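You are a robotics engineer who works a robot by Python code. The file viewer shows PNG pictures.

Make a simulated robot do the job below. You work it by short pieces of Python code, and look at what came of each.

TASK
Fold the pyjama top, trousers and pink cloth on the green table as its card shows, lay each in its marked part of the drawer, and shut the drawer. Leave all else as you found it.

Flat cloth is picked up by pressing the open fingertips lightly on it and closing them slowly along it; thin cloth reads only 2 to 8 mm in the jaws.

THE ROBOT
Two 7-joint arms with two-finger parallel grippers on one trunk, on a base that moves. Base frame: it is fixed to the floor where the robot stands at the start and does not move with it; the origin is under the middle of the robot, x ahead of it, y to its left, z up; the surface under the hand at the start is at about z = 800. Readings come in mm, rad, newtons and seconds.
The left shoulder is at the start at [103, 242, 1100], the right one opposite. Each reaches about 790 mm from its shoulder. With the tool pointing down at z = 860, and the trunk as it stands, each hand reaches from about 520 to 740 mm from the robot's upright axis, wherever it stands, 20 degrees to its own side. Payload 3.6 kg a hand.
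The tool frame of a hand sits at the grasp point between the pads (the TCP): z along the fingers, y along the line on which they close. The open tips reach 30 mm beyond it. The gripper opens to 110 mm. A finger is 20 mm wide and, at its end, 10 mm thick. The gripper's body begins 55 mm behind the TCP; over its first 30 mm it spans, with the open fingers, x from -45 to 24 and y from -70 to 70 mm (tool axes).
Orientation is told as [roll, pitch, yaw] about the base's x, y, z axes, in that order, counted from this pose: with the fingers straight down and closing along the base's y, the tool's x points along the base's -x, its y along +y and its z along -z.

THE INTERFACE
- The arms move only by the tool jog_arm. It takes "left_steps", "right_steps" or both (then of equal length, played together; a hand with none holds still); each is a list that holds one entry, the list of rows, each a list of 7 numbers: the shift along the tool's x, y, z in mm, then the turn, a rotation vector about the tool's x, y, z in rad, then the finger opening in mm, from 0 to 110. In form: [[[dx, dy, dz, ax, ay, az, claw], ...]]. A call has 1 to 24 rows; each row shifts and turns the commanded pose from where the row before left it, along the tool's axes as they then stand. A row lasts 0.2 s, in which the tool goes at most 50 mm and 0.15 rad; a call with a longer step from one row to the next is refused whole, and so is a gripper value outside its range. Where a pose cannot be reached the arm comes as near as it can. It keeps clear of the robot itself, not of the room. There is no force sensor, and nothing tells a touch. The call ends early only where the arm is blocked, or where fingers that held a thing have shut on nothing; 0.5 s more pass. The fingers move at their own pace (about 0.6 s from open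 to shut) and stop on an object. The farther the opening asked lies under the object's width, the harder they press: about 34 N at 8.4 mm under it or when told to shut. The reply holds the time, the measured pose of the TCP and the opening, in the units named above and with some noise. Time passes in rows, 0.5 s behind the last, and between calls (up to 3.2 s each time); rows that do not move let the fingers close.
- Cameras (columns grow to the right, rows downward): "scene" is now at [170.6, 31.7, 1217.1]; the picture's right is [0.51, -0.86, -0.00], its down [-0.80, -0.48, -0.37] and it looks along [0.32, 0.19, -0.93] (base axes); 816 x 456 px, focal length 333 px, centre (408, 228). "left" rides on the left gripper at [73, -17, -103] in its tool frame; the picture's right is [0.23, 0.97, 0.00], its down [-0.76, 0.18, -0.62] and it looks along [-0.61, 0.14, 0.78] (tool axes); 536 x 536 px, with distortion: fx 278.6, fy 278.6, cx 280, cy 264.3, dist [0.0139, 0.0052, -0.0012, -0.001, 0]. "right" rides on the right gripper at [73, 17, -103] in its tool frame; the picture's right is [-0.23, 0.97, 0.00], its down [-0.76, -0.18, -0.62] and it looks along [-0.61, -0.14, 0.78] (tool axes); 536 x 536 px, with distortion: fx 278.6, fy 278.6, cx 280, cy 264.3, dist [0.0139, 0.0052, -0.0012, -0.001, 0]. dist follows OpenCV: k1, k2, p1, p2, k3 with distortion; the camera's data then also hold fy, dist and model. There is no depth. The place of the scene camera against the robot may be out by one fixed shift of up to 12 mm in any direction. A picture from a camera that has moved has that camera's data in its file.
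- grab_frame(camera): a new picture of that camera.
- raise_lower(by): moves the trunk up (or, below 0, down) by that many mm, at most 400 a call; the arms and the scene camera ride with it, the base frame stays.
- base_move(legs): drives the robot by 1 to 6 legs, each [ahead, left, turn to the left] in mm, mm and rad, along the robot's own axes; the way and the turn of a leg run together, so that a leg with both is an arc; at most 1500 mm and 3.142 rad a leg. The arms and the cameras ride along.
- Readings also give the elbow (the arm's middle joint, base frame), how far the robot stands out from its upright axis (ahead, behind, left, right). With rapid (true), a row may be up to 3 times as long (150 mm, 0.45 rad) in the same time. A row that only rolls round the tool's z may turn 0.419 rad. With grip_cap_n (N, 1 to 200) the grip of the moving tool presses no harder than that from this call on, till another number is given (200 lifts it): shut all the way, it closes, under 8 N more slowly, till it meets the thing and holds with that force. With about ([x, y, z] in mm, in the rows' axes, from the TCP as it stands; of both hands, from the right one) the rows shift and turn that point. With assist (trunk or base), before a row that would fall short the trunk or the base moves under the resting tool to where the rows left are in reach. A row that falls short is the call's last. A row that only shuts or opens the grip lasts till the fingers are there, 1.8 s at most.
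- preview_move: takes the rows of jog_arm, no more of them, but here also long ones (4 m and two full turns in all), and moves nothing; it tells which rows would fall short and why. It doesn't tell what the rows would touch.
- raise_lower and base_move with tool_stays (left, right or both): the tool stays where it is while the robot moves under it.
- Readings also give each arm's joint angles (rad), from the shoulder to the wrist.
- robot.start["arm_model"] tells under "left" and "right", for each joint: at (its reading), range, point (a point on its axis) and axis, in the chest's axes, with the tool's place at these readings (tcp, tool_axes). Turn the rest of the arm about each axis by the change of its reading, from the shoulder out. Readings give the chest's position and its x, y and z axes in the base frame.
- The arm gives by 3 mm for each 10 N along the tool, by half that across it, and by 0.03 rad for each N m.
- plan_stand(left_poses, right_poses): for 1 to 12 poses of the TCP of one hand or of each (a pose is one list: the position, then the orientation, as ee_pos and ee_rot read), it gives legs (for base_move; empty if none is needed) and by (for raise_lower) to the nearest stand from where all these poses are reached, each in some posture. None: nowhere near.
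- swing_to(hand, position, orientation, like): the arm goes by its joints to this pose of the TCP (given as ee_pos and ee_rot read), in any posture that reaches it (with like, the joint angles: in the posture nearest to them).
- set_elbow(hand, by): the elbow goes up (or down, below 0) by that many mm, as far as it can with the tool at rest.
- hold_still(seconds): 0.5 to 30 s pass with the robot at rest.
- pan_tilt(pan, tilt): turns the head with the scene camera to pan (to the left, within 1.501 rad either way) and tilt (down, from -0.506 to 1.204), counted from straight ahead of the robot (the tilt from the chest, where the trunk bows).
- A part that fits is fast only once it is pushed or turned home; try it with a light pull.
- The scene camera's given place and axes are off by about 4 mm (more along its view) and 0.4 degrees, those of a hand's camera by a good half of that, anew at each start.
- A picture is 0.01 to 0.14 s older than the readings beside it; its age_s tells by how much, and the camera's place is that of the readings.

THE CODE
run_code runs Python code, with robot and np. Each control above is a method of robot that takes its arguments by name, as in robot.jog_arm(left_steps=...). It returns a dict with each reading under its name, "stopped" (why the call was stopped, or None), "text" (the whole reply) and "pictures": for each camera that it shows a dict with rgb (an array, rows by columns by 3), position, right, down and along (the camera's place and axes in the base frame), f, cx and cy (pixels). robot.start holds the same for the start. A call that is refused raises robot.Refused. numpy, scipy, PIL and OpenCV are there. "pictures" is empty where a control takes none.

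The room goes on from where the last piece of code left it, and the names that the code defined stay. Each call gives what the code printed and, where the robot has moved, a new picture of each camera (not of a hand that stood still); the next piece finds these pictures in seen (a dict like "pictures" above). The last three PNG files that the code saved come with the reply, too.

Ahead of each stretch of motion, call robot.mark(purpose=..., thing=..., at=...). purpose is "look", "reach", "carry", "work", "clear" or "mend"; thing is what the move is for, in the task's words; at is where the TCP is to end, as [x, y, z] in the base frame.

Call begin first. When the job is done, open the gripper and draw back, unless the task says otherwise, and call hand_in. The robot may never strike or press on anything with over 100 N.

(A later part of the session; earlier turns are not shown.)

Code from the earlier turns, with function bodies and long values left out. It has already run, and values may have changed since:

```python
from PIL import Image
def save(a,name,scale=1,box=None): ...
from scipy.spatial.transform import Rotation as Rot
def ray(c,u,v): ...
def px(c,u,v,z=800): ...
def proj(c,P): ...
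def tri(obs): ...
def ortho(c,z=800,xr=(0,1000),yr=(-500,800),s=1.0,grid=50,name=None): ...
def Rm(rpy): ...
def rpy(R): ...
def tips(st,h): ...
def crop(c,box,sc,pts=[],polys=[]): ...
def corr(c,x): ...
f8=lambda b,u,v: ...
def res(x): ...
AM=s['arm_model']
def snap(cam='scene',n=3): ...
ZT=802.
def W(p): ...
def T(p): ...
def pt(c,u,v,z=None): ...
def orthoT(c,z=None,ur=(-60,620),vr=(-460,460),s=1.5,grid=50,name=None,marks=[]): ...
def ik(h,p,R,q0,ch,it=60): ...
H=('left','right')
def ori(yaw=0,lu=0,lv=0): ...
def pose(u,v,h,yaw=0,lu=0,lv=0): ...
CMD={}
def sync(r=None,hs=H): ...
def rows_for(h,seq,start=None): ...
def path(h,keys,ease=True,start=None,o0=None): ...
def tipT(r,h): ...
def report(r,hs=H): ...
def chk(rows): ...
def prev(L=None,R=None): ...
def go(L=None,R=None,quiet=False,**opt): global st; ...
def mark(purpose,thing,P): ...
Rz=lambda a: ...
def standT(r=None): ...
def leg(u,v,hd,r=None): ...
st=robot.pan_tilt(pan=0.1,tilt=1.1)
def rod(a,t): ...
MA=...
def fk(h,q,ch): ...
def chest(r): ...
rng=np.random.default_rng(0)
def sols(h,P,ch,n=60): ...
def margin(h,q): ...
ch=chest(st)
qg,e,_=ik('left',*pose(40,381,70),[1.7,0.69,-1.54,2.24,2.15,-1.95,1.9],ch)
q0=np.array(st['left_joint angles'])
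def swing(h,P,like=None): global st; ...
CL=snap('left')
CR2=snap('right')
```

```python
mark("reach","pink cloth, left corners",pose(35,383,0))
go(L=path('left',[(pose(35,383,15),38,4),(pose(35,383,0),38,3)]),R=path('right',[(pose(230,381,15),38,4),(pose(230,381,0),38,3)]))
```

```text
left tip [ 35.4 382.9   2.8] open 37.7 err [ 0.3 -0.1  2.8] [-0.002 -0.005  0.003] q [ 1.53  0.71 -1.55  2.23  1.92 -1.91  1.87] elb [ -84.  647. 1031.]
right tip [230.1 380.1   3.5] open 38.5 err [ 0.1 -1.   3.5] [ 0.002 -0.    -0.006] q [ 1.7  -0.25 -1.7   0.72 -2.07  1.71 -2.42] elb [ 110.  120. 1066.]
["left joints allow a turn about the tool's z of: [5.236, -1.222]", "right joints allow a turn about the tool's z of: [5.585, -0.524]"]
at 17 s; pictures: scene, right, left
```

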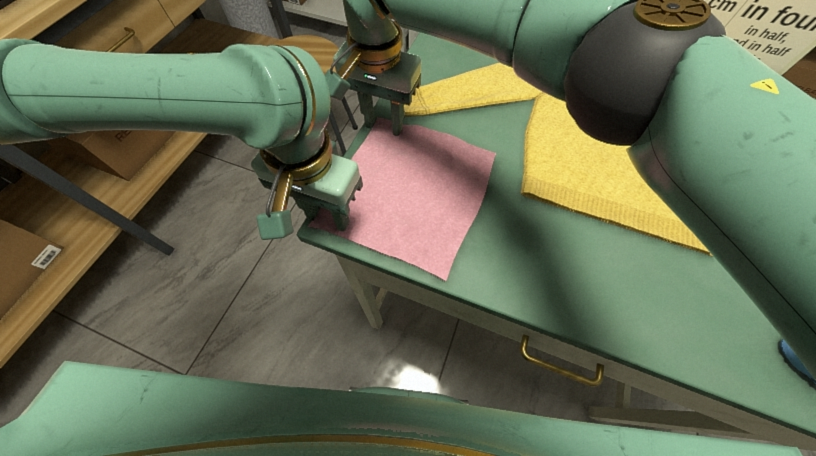

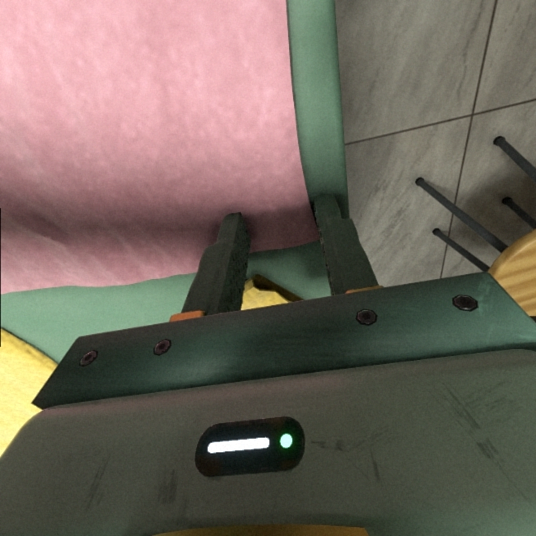

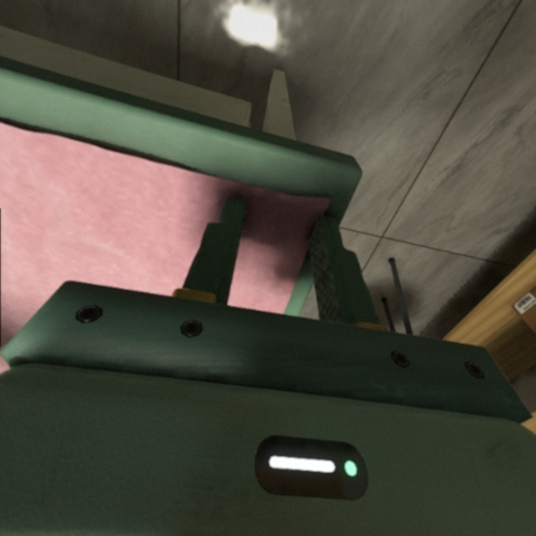

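```python
mark("work","pink cloth, pinch the left corners",pose(35,373,1))
go(L=path('left',[(pose(35,373,1),0,7),(None,0,1)],ease=False),R=path('right',[(pose(230,371,1),0,7),(None,0,1)],ease=False))
```

```text
left tip [ 35.4 373.4   2.6] open 5.2 err [0.4 0.3 1.6] [ 0.002 -0.002  0.004] q [ 1.52  0.67 -1.54  2.22  1.94 -1.94  1.91] elb [ -76.  640. 1027.]
right tip [229.4 371.7   3.3] open 8.9 err [-0.6  0.6  2.3] [ 0.004 -0.002 -0.001] q [ 1.71 -0.2  -1.7   0.81 -2.08  1.7  -2.38] elb [ 119.  106. 1067.]
["left joints allow a turn about the tool's z of: [5.236, -1.222]", "right joints allow a turn about the tool's z of: [5.585, -0.524]"]
at 19 s; pictures: scene, right, left
```

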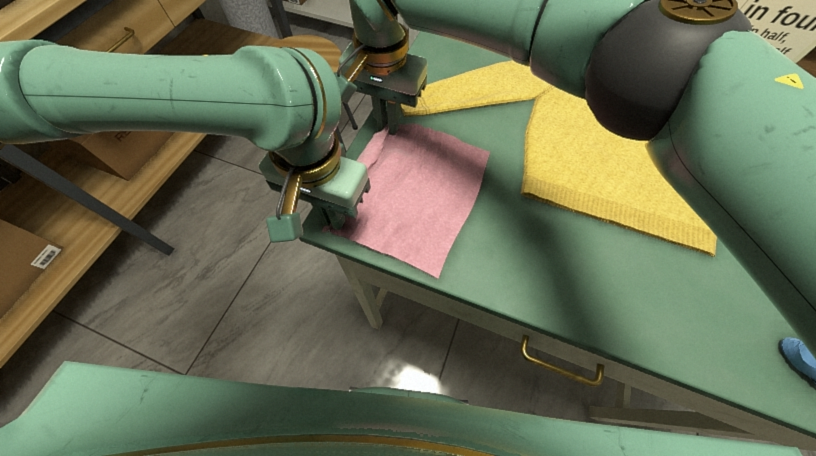

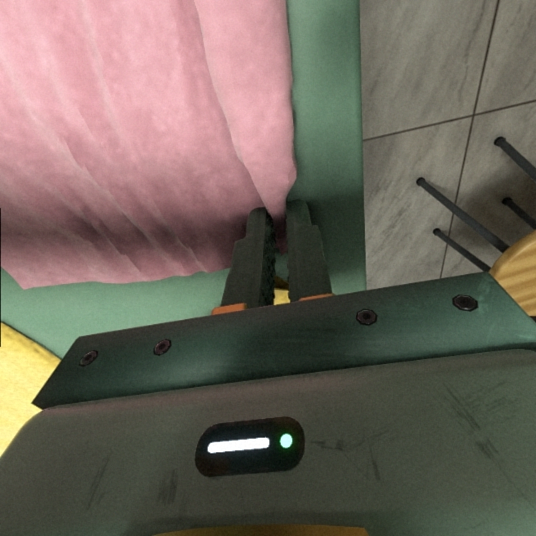

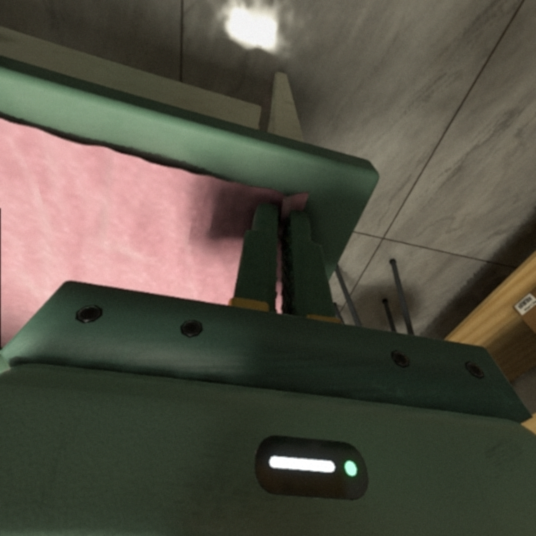

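```python
ZT=804.
S=snap();CR=snap('right');CL=snap('left')
Image.fromarray(np.hstack([orthoT(c,z=805,ur=(-30,300),vr=(150,450),s=2) for c in(S,CL,CR)])).save('a.png')
```

```text
at 19 s; pictures: a.png
```

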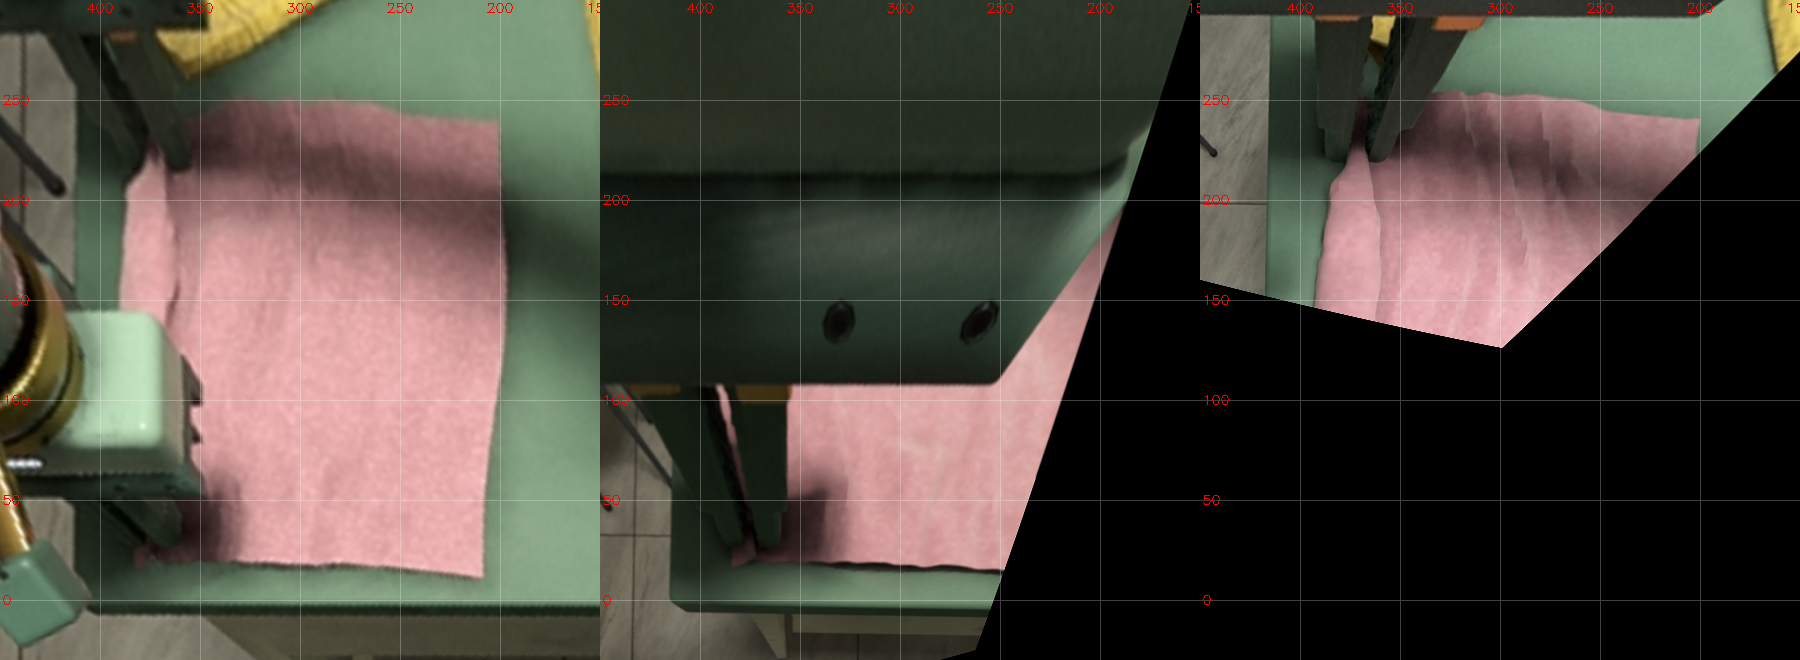

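```python
def arc(p0,p1,hmax,n,yaw=0,l0=(0,0),l1=(0,0),op=0,yaw1=None):
    "fingertip arc from p0 to p1 (u,v,h)"
    out=[];p0=np.array(p0,float);p1=np.array(p1,float)
    for i in range(1,n+1):
        t=i/n;t=0.5*t+0.5*(3*t*t-2*t**3);a=np.pi*t;f=(1-np.cos(a))/2
        f=0.75*f+0.25*t
        p=p0+(p1-p0)*f;p[2]+= (hmax-(p0[2]+p1[2])/2)*np.sin(a)
        l=np.array(l0)+(np.array(l1)-np.array(l0))*(i/n);y=yaw if yaw1 is None else yaw+(yaw1-yaw)*i/n
        out.append((pose(*p,y,*l),op))
    return out
L=arc((35,373,0),(30,244,14),58,11,l1=(0,-40));R_=arc((230,371,0),(224,233,14),62,11,l1=(0,-40))
r=robot.preview_move(left_steps=[rows_for('left',L)],right_steps=[rows_for('right',R_)]);print(r['text'])
if 'short' not in r['text']:
    mark("work","fold the pink cloth in half",L[-1][0]);go(L=L,R=R_)
```

```text
every row is in reach
left tip [ 30.2 244.3  13.5] open 2.2 err [ 0.1  0.3 -0.5] [-0.002  0.    -0.004] q [ 1.93 -0.34 -2.02  1.68  2.51 -2.21  2.47] elb [  35.  360. 1121.]
right tip [223.7 233.   14.6] open 8.5 err [-0.2 -0.1  0.5] [0.004 0.    0.001] q [ 1.31  0.73 -1.28  1.83 -2.02  1.09 -2.2 ] elb [ 120. -179.  987.]
["left joints allow a turn about the tool's z of: [5.934, -0.698]", "right joints allow a turn about the tool's z of: [5.76, -0.873]"]
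at 22 s; pictures: scene, right, left
```

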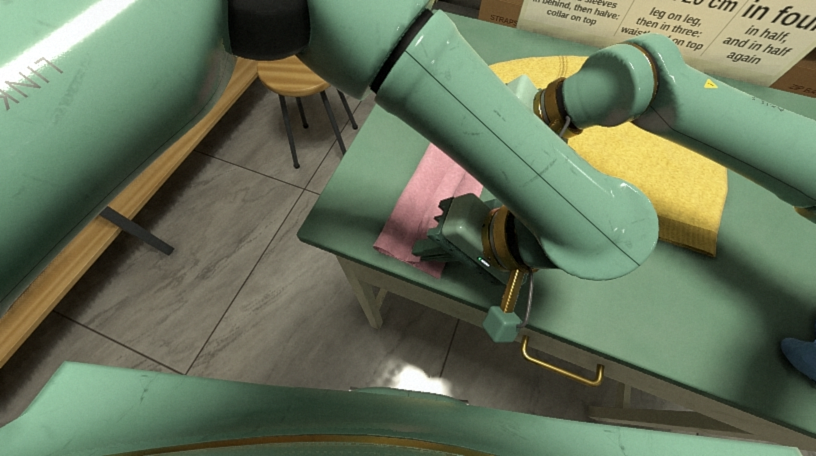

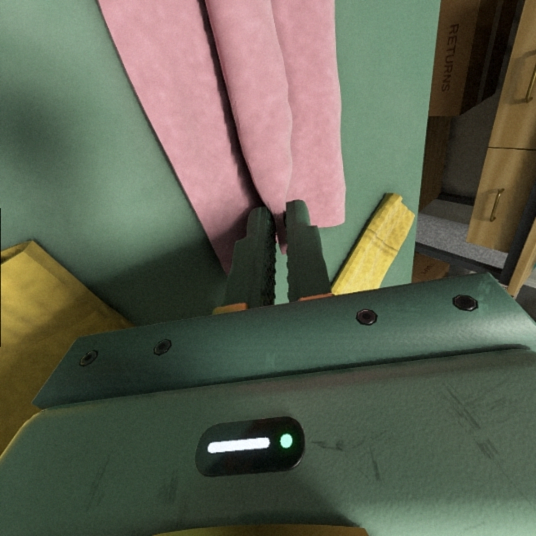

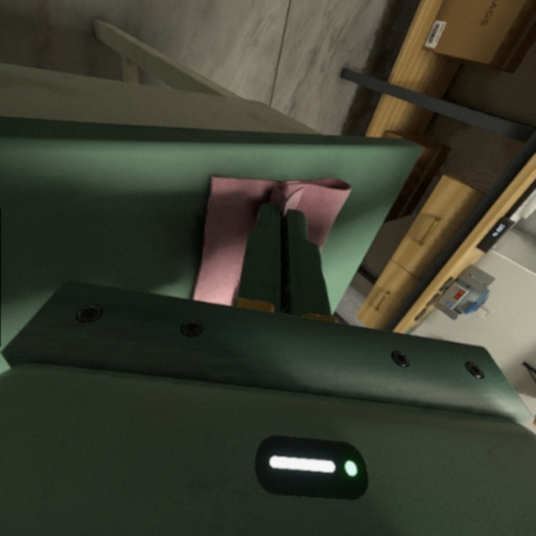

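```python
S=snap();CR=snap('right');CL=snap('left')
Image.fromarray(np.hstack([orthoT(c,z=808,ur=(-30,300),vr=(150,400),s=2.2) for c in(S,CL,CR)])).save('a.png')
Image.fromarray(np.hstack([crop(CL,(180,130,380,330),4),crop(CR,(180,100,380,300),4)])).save('b.png')
```

```text
at 22 s; pictures: a.png, b.png
```

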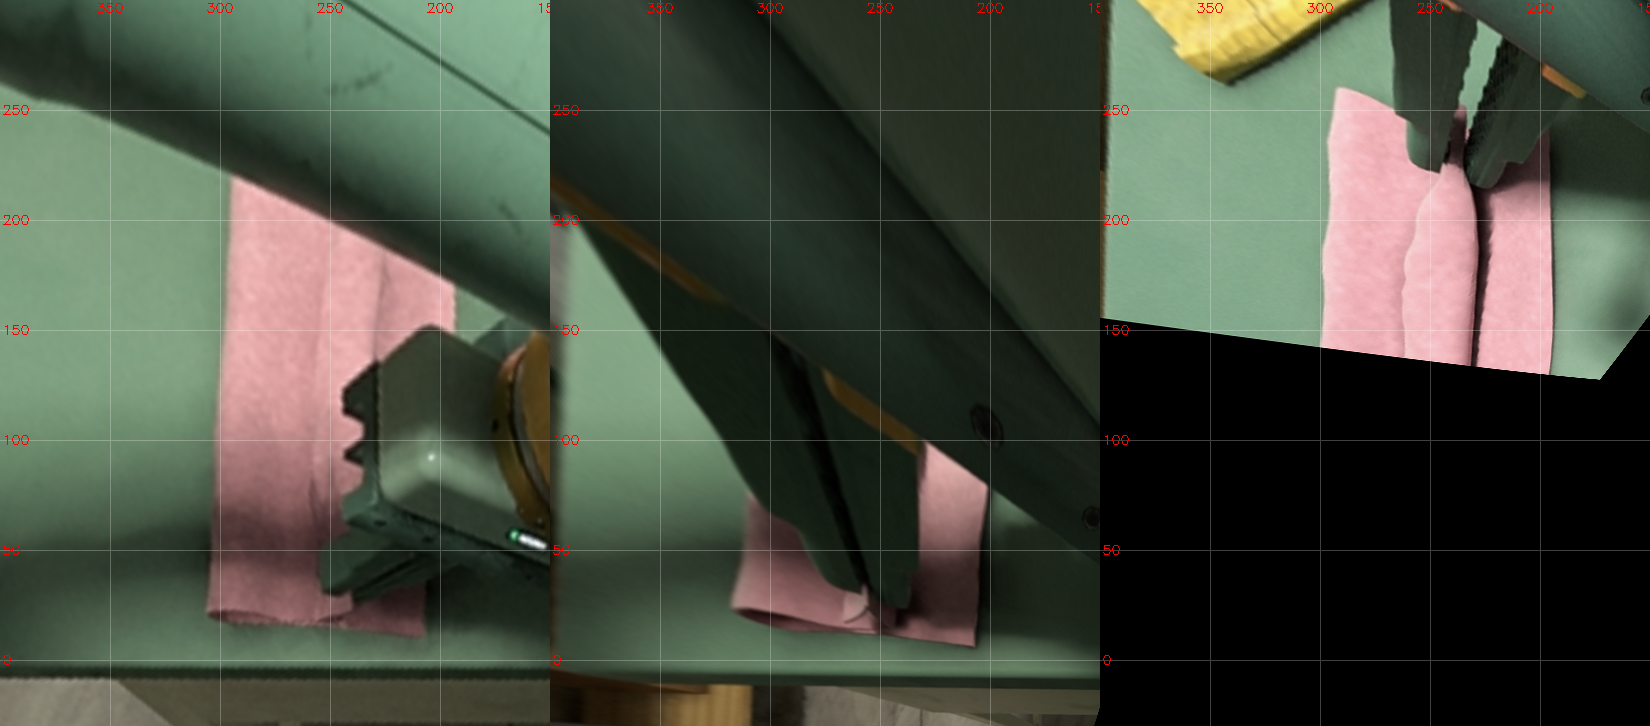

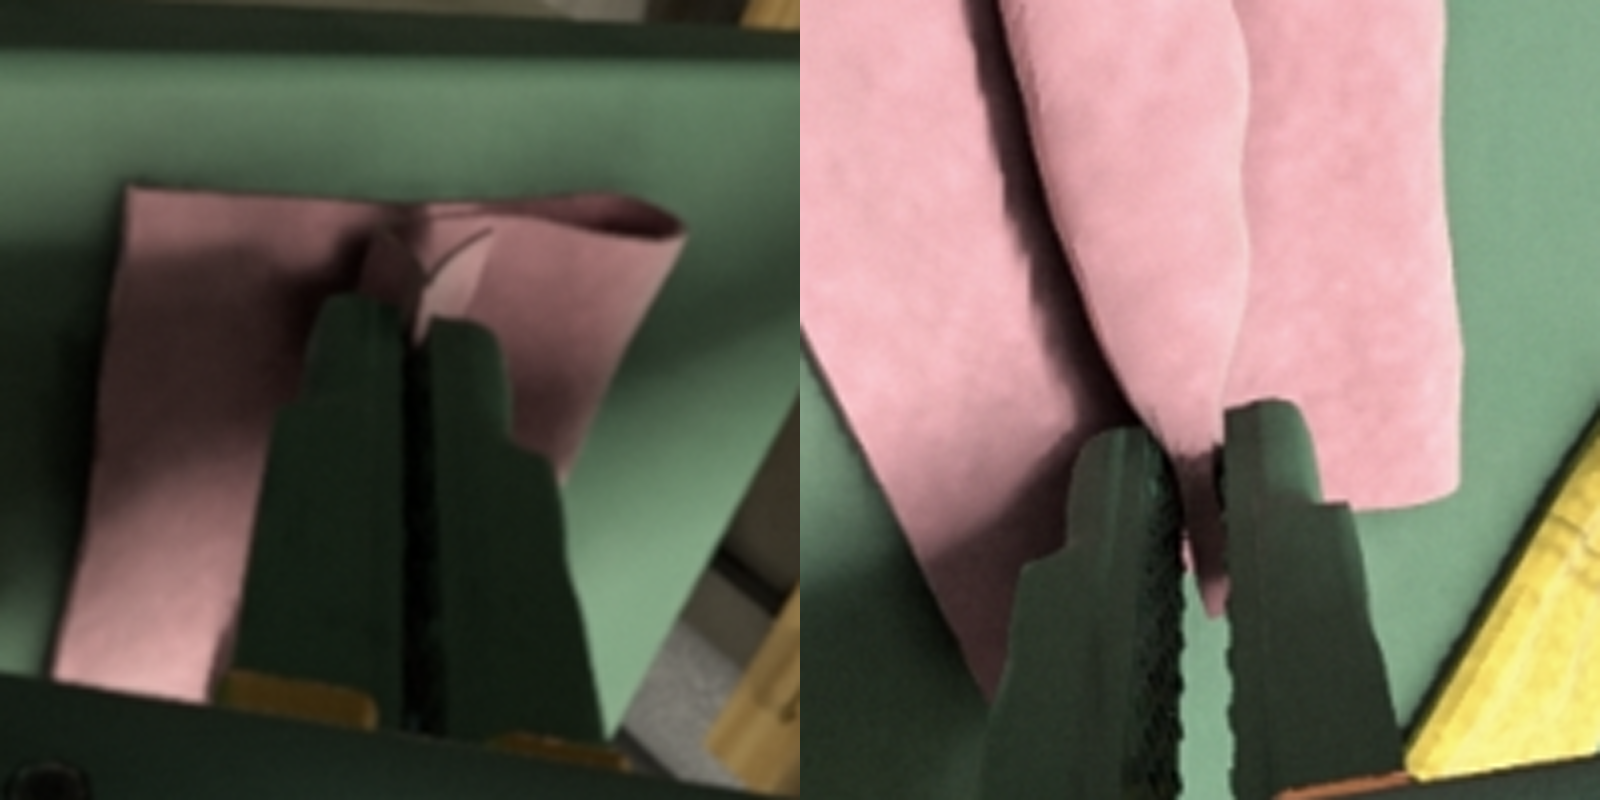

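```python
L=path('left',[(pose(30,241,17,0,0,-35),22,3),(pose(30,192,11,0,0,-12),24,5),(pose(30,185,90,0,0,0),40,4)])
R_=path('right',[(pose(224,230,17,0,0,-35),22,3),(pose(224,182,13,0,0,-12),24,5),(pose(224,150,90,0,0,0),40,4)])
r=robot.preview_move(left_steps=[rows_for('left',L)],right_steps=[rows_for('right',R_)]);print(r['text'])
if 'short' not in r['text']:
    mark("clear","pink cloth",L[-1][0]);go(L=L,R=R_)
```

```text
every row is in reach
left tip [ 30.9 184.3  89.6] open 39.6 err [ 0.9 -0.8 -0.4] [ 0.004  0.002 -0.003] q [ 1.81  0.04 -1.52  1.98  2.24 -1.98  2.33] elb [  33.  473. 1101.]
right tip [224.  148.5  90.2] open 40.3 err [ 0.1 -1.6  0.2] [0.004 0.004 0.001] q [ 1.87  0.6  -1.6   1.78 -2.13  1.9  -2.31] elb [ 157. -134. 1115.]
["left joints allow a turn about the tool's z of: [5.934, -1.745]", "right joints allow a turn about the tool's z of: [5.76, -0.698]"]
at 25 s; pictures: scene, right, left
```

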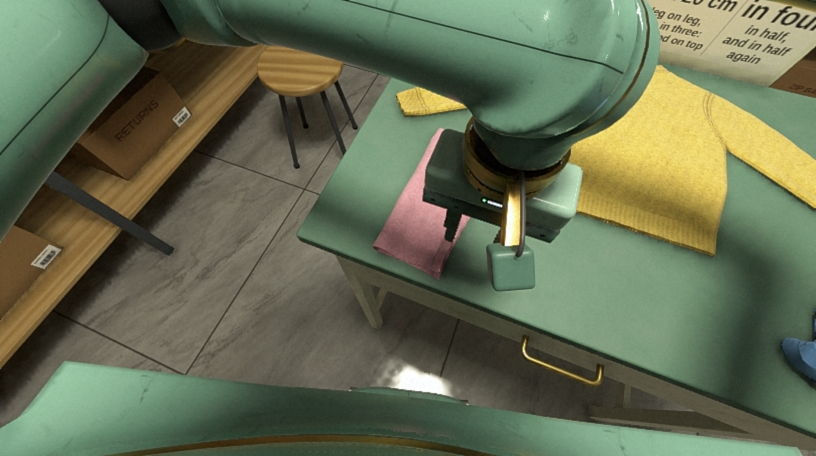

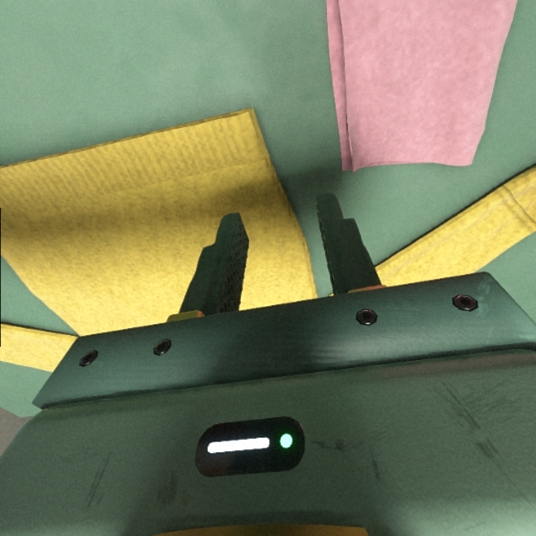

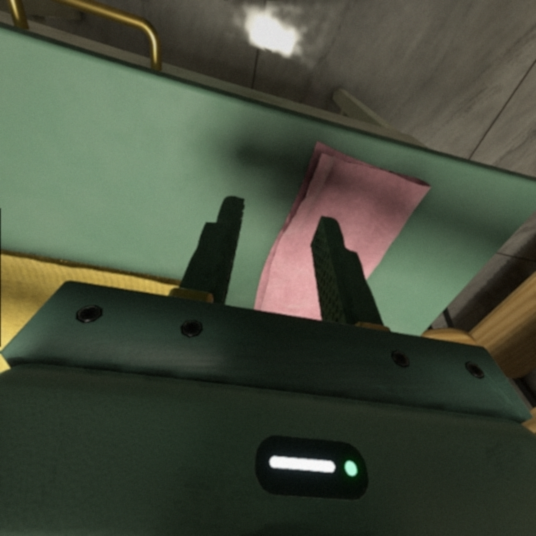

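```python
report(st);print(standT())
S=snap();CR=snap('right');CL=snap('left')
Image.fromarray(np.hstack([orthoT(c,z=808,ur=(-30,300),vr=(130,380),s=2.2) for c in(S,CL,CR)])).save('a.png')
```

```text
left tip [ 30.9 184.3  89.6] open 39.6 err [ 0.9 -0.8 -0.4] [ 0.004  0.002 -0.003] q [ 1.81  0.04 -1.52  1.98  2.24 -1.98  2.33] elb [  33.  473. 1101.]
right tip [224.  148.5  90.2] open 40.3 err [ 0.1 -1.6  0.2] [0.004 0.004 0.001] q [ 1.87  0.6  -1.6   1.78 -2.13  1.9  -2.31] elb [ 157. -134. 1115.]
["left joints allow a turn about the tool's z of: [5.934, -1.745]", "right joints allow a turn about the tool's z of: [5.76, -0.698]"]
[-310.82706222  146.90410952   15.52715625]
at 25 s; pictures: a.png
```

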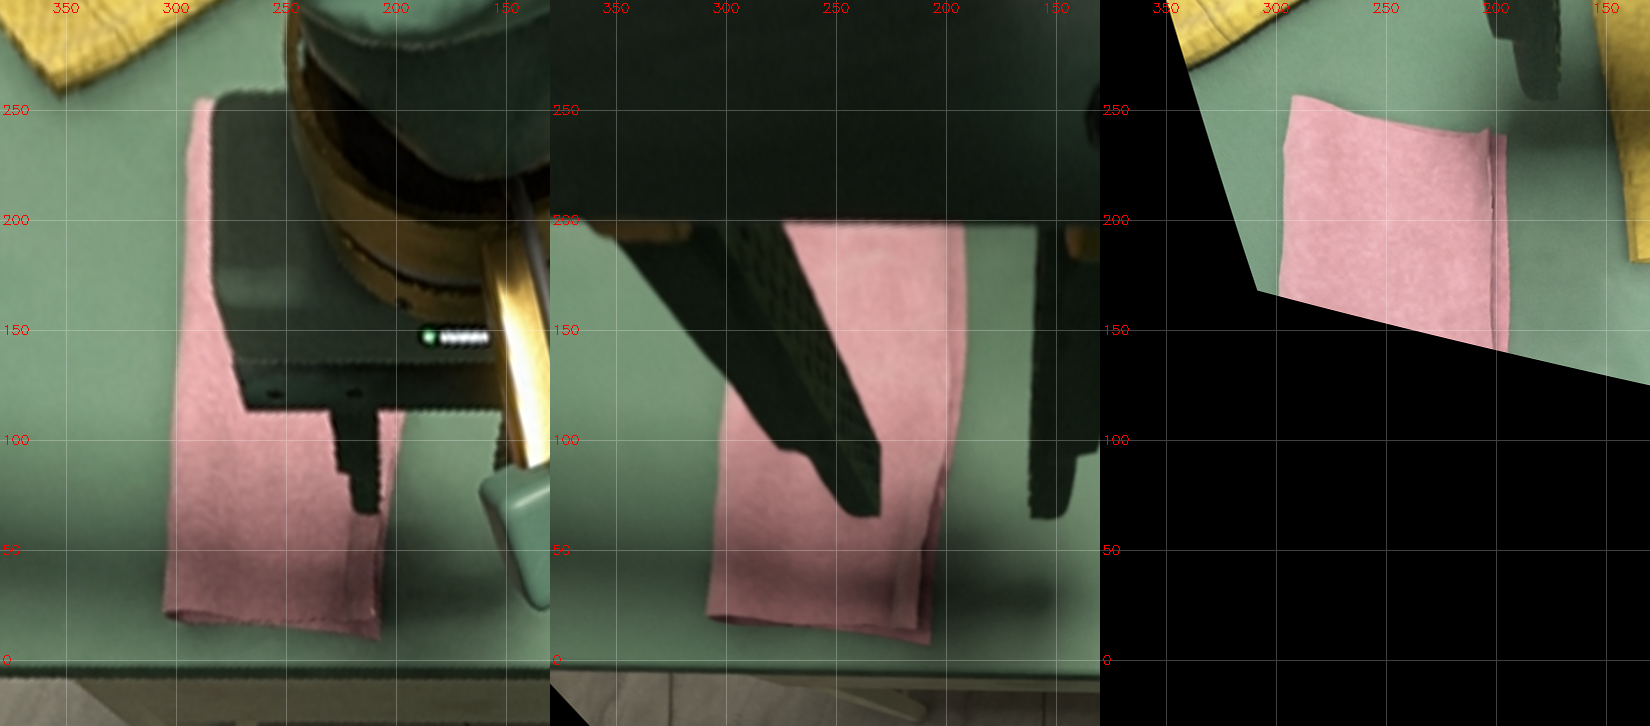

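```python
def pv(L=None,R=None):
    kw={};n=max(len(x) for x in(L,R) if x);k=int(np.ceil(n/24))
    for h,sq in(('left',L),('right',R)):
        if sq:
            sq=list(sq)+[sq[-1]]*(n-len(sq));kw[h+'_steps']=[rows_for(h,sq[::-1][::k][::-1])]
    t=robot.preview_move(**kw)['text'];ok='short' not in t
    if not ok: print(t)
    return ok
L=path('left',[(pose(215,246,55,-88),44,11),(pose(230,246,25,-88),44,2)])
R_=path('right',[(pose(290,-30,110,0,-10,0),44,8)])
L2=L+path('left',[(pose(230,246,0,-88),44,2)],start=L[-1][0])+arc((211,246,0),(43,255,14),72,11,yaw=-88,l1=(-22,0))
if pv(L2,R_):
    mark("reach","pink cloth, far end",L[-1][0]);go(L=L,R=R_)
    CL=snap('left');orthoT(CL,z=808,ur=(100,330),vr=(150,380),s=3,name='a.png')
```

```text
left tip [229.7 245.2  25.3] open 42.5 err [-0.3 -0.8  0.3] [ 0.002 -0.002  0.004] q [ 1.36 -0.1  -1.04  1.18  1.81 -2.39  0.16] elb [ 16. 428. 982.]
right tip [289.6 -31.2 109.2] open 43.3 err [-0.3 -1.3 -0.7] [0.004 0.004 0.002] q [ 1.97  1.09 -1.68  1.89 -2.2   1.81 -2.65] elb [  85. -269. 1125.]
["left joints allow a turn about the tool's z of: [3.142, -2.967]", "right joints allow a turn about the tool's z of: [6.109, -0.349]"]
at 29 s; pictures: scene, right, left, a.png
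```

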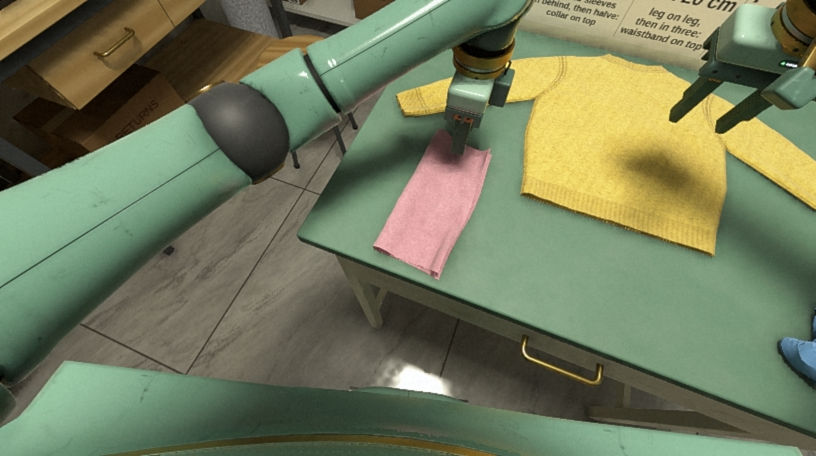

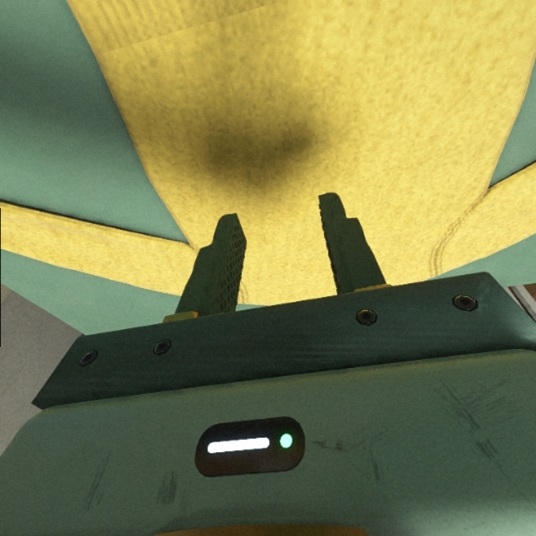

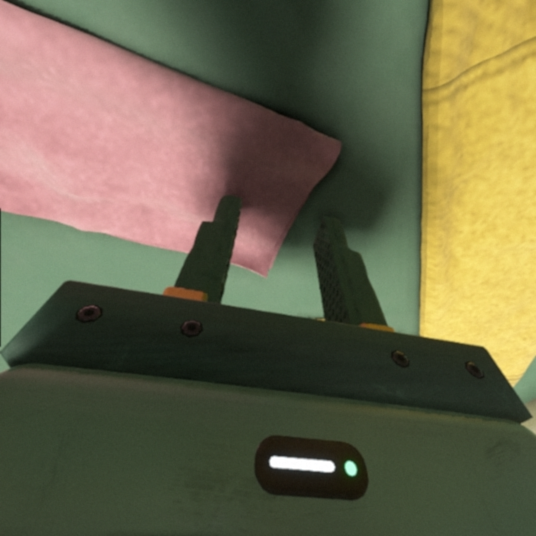

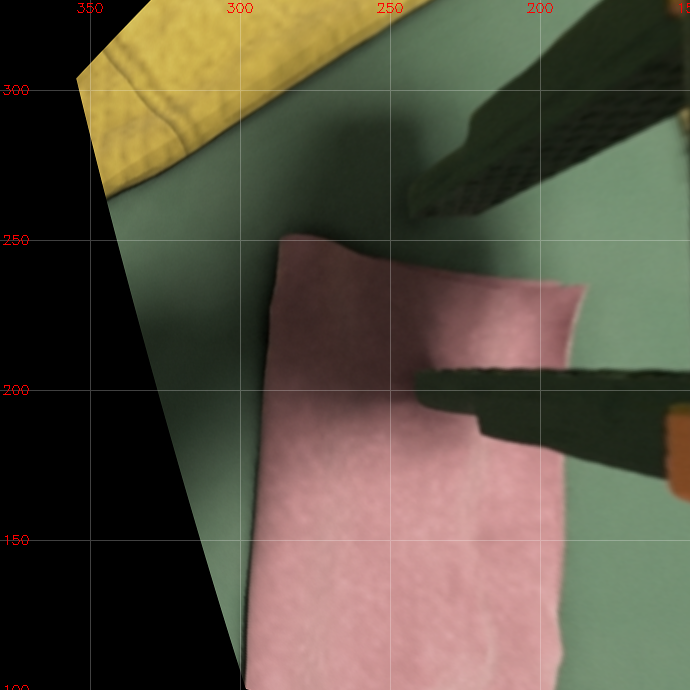

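```python
mark("work","pinch the pink cloth's far end",pose(210,241,-1,-86))
L=path('left',[(pose(226,241,-1.5,-86),44,3)])
L+=path('left',[(pose(211,241,-1,-86),0,7),(None,0,1)],ease=False,start=L[-1][0],o0=44)
A2=arc((211,241,0),(42,255,14),72,12,yaw=-86,l1=(-22,0))
go(L=L+A2[:3])
CL=snap('left');S=snap()
Image.fromarray(np.hstack([crop(CL,(160,110,400,350),3),crop(S,(380,90,540,250),4.5)])).save('a.png')
```

```text
left tip [190.1 241.6  41.2] open 4.1 err [ 0.2 -1.1  0.8] [-0.     0.002  0.001] q [ 1.36  0.03 -1.14  1.53  1.9  -2.4   0.43] elb [  8. 466. 977.]
["left joints allow a turn about the tool's z of: [3.491, -2.793]"]
at 32 s; pictures: scene, left, a.png
```

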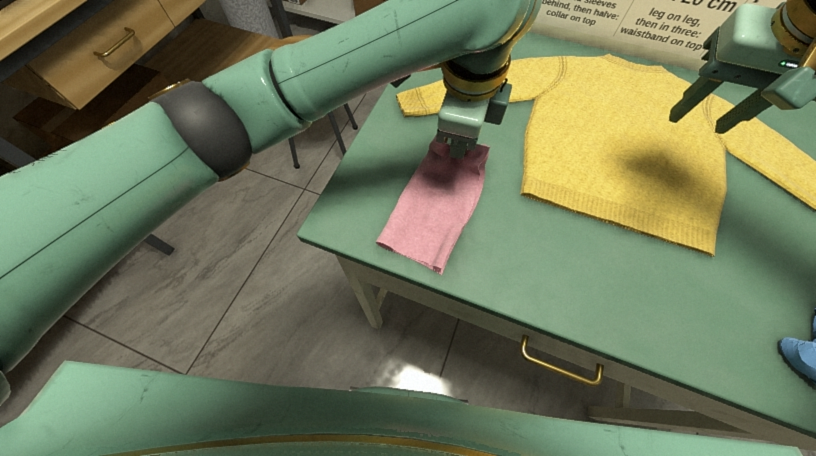

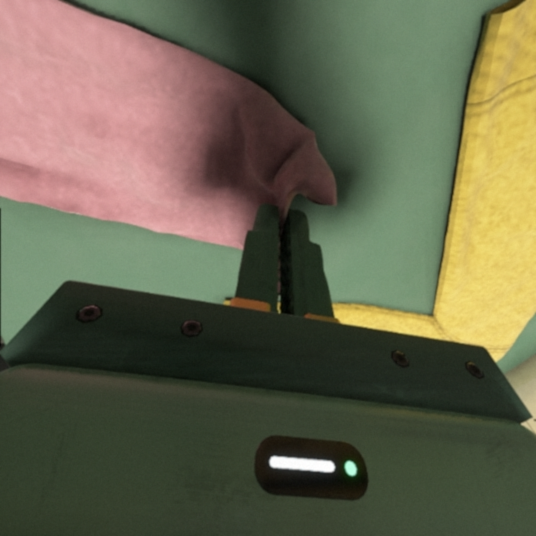

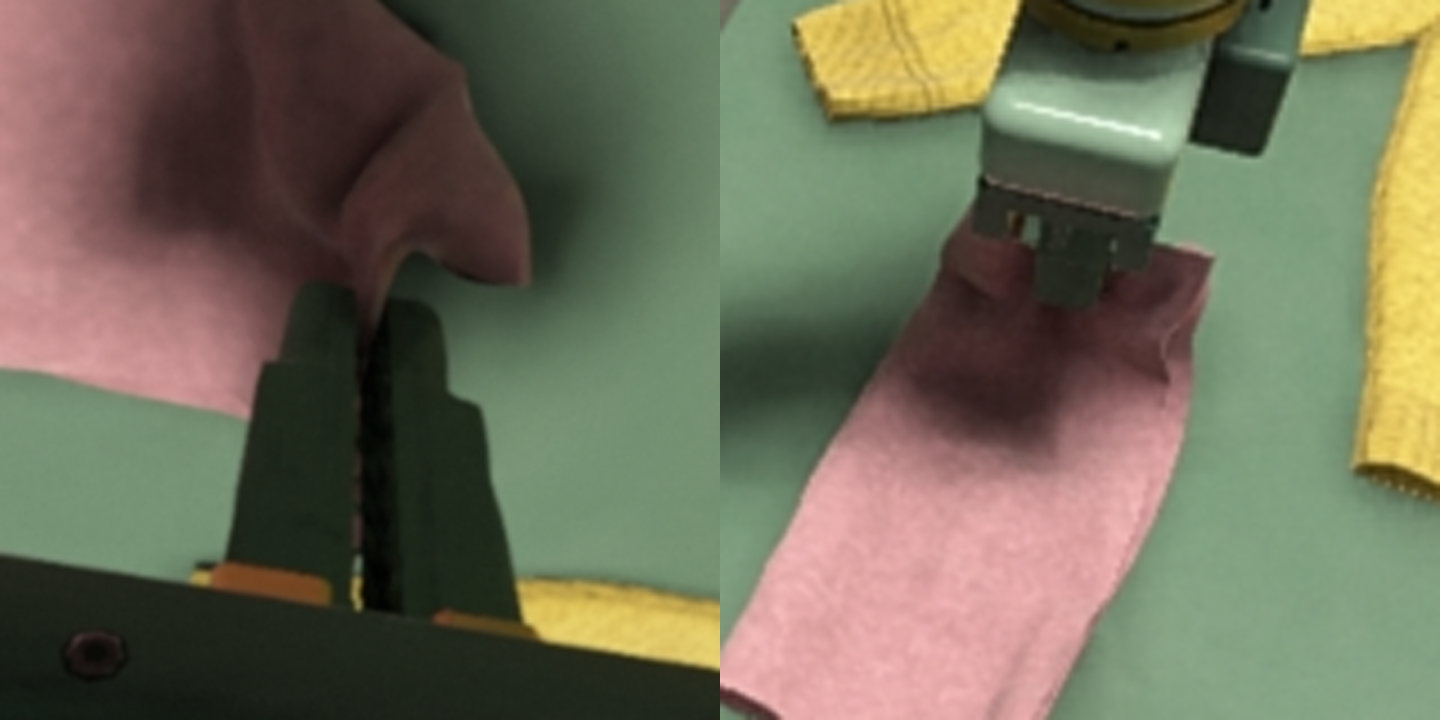

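```python
print(pt(S,377,241,806),pt(S,442,273,806))
A2=arc((211,241,0),(50,254,15),74,12,yaw=-86,l1=(-22,0))
mark("work","fold the pink cloth in half again",A2[-1][0])
go(L=A2[3:])
CL=snap('left');S=snap()
Image.fromarray(np.hstack([orthoT(c,z=810,ur=(-30,200),vr=(150,380),s=3) for c in(S,CL)])).save('a.png')
```

```text
[ 30.72688475 303.66532054 806.        ] [ 19.85657099 205.5802827  806.        ]
left tip [ 50.6 253.   15.7] open 4.1 err [ 0.6 -0.9  0.7] [-0.002  0.001  0.001] q [ 1.27  0.27 -1.45  2.31  1.69 -2.44  0.98] elb [-30. 532. 946.]
["left joints allow a turn about the tool's z of: [4.014, -1.92]"]
at 34 s; pictures: scene, left, a.png
```

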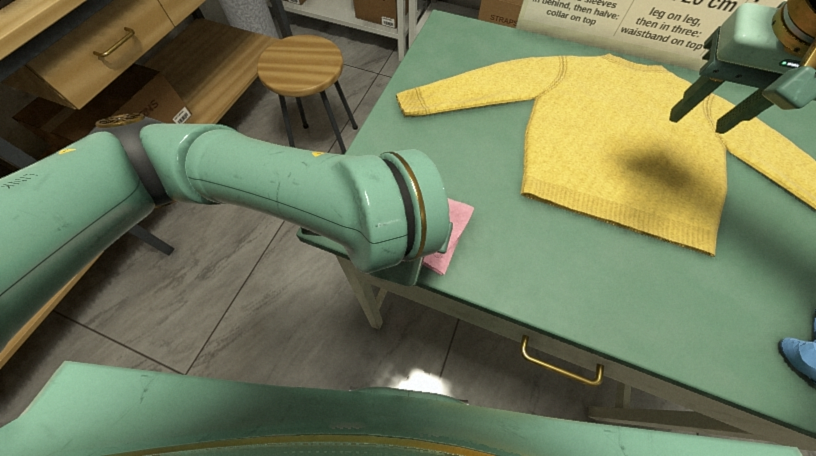

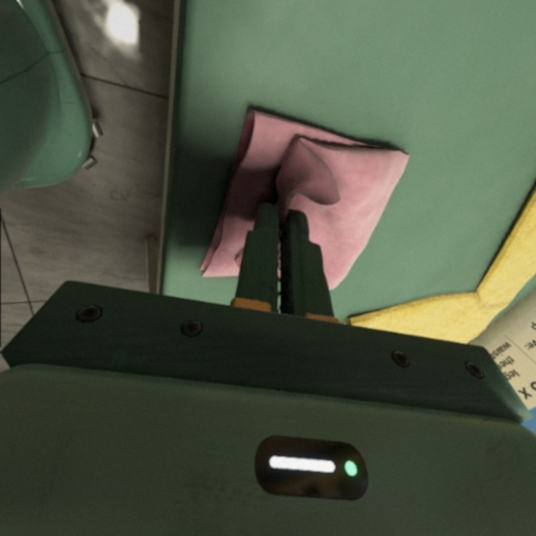

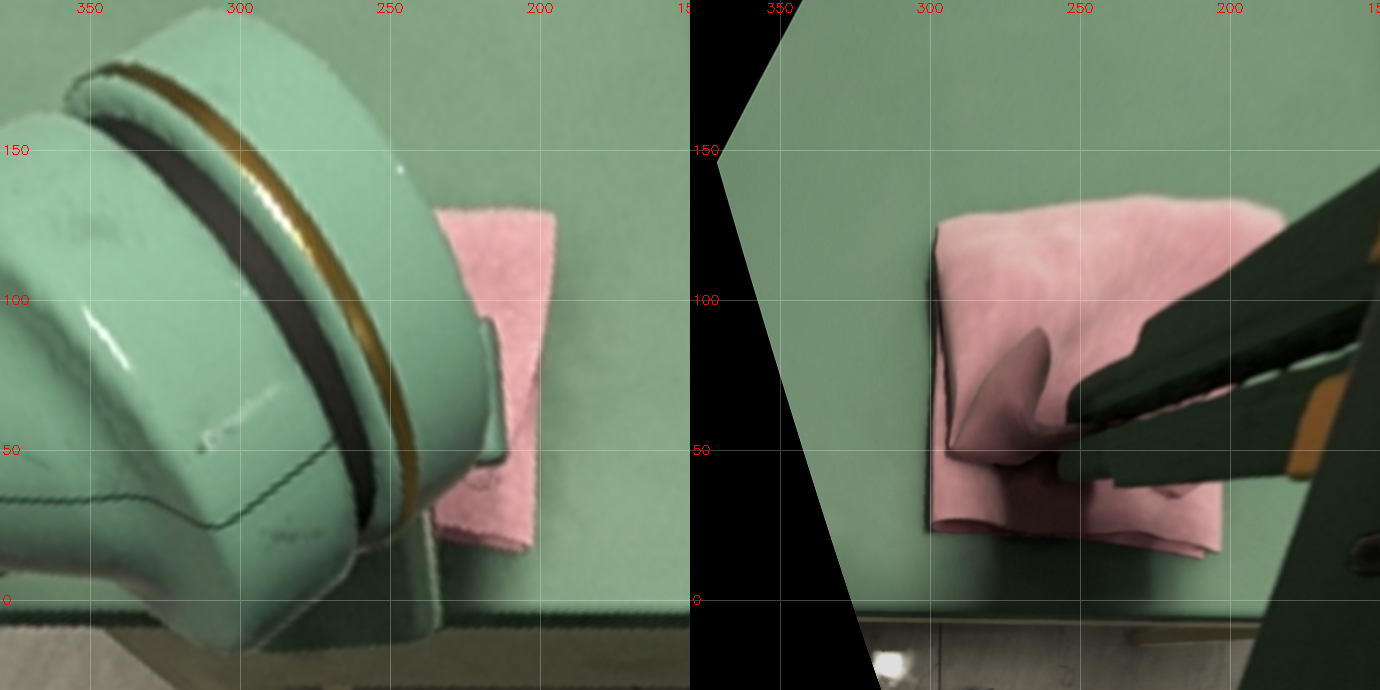

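```python
L=path('left',[(pose(48,253,17,-86,-20),24,3),(pose(2,255,13,-86,-5),24,5),(pose(25,255,85,-75,0),44,4)])
if pv(L):
    mark("clear","pink cloth",L[-1][0]);go(L=L)
    CL=snap('left');S=snap()
    Image.fromarray(np.hstack([orthoT(c,z=810,ur=(-30,200),vr=(150,380),s=3) for c in(S,CL)])).save('a.png')
```

```text
left tip [ 25.3 254.7  84.5] open 44.0 err [ 0.4 -0.2 -0.5] [-0.001  0.004  0.001] q [ 1.6   0.25 -1.36  2.16  2.32 -2.28  1.13] elb [   6.  536. 1042.]
["left joints allow a turn about the tool's z of: [4.538, -3.316]"]
at 38 s; pictures: scene, left, a.png
```

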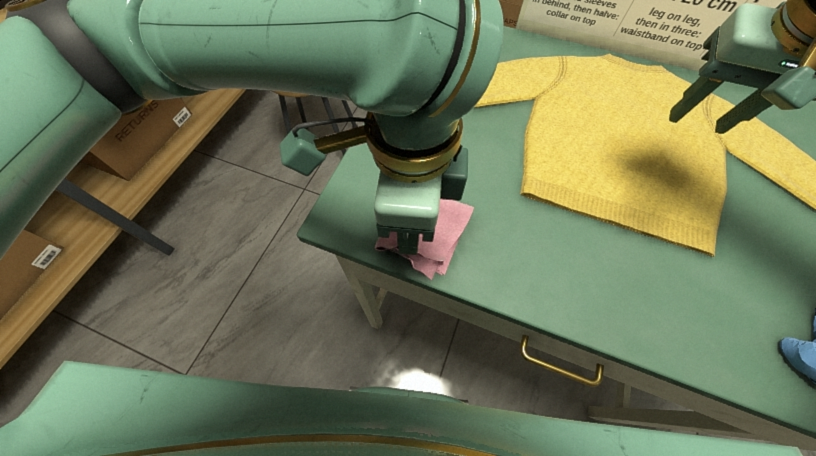

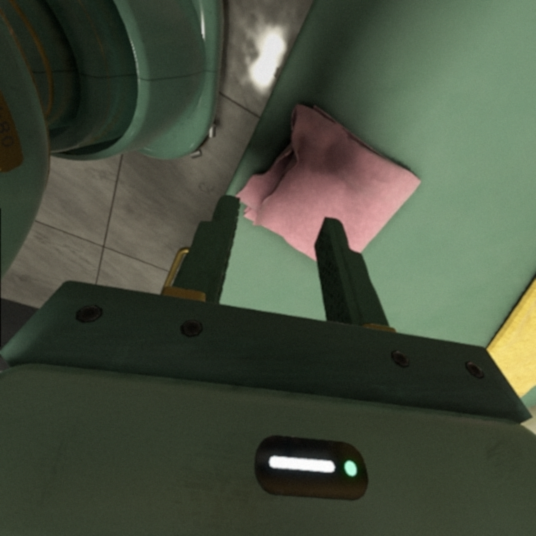

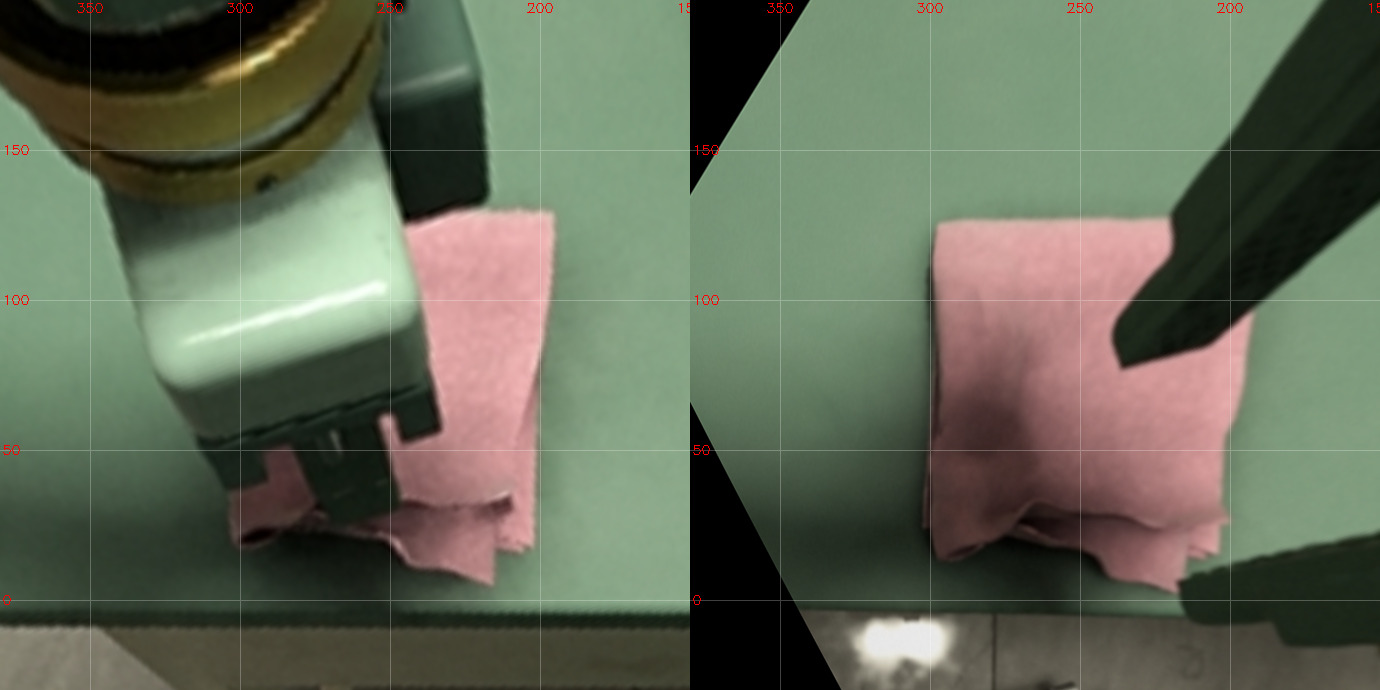

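```python
save(CL,'a.png',4,(0,0,268,300))
x,y,a=st['robot x, y, heading']
def toRob(p): return Rz(-a)@(np.array(p)-[x,y,0])
o=toRob(CL['position']);print(o.round())
for uv in[(213,131),(222,60),(200,40),(195,90),(170,135),(135,40),(100,60),(50,180),(45,120),(25,250)]:
    d=Rz(-a)@ray(CL,*uv)
    print(uv,[ (o+d*(yy-o[1])/d[1]).round().tolist() for yy in(80,0,-60)])
```

```text
[ 336.   88. 1021.]
(213, 131) [[331.0, 80.0, 993.0], [282.0, 0.0, 705.0], [246.0, -60.0, 490.0]]
(222, 60) [[321.0, 80.0, 926.0], [171.0, 0.0, -35.0], [59.0, -60.0, -755.0]]
(200, 40) [[303.0, 80.0, 871.0], [-28.0, 0.0, -640.0], [-277.0, -60.0, -1774.0]]
(195, 90) [[325.0, 80.0, 976.0], [220.0, 0.0, 518.0], [141.0, -60.0, 175.0]]
(170, 135) [[328.0, 80.0, 997.0], [252.0, 0.0, 749.0], [195.0, -60.0, 563.0]]
(135, 40) [[303.0, 80.0, 937.0], [-31.0, 0.0, 89.0], [-282.0, -60.0, -547.0]]
(100, 60) [[312.0, 80.0, 973.0], [70.0, 0.0, 485.0], [-112.0, -60.0, 118.0]]
(50, 180) [[326.0, 80.0, 1008.0], [224.0, 0.0, 870.0], [148.0, -60.0, 767.0]]
(45, 120) [[321.0, 80.0, 1000.0], [171.0, 0.0, 783.0], [58.0, -60.0, 621.0]]
(25, 250) [[328.0, 80.0, 1013.0], [250.0, 0.0, 929.0], [191.0, -60.0, 866.0]]
at 38 s; pictures: a.png
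```

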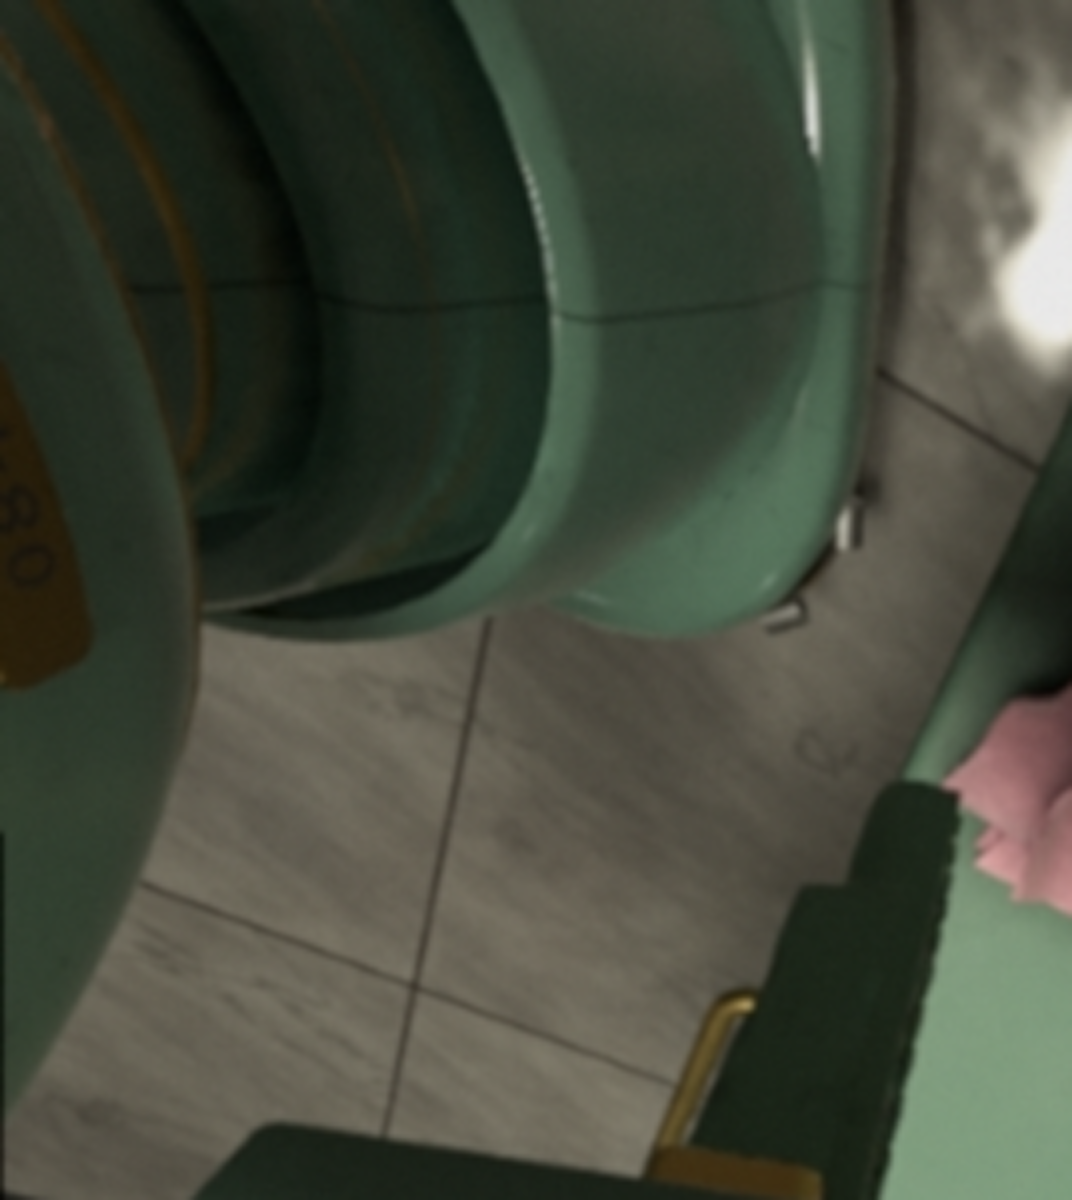

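```python
for uv in[(217,72),(205,71),(150,80),(137,74),(100,77),(80,73),(50,71),(33,72)]:
    d=Rz(-a)@ray(CL,*uv);print(uv,(o+d*(0-o[1])/d[1]).round())
d=Rz(-a)@ray(CL,222,60);print(o+d*(60-o[2])/d[2])
Sx=snap();orthoT(Sx,name='a.png')
```

```text
(217, 72) [207.   0. 255.]
(205, 71) [188.   0. 290.]
(150, 80) [159.   0. 532.]
(137, 74) [135.   0. 514.]
(100, 77) [121.   0. 596.]
(80, 73) [102.   0. 603.]
(50, 71) [ 86.   0. 632.]
(33, 72) [ 84.   0. 655.]
[185.82804428   7.88030974  60.        ]
at 38 s; pictures: a.png
```

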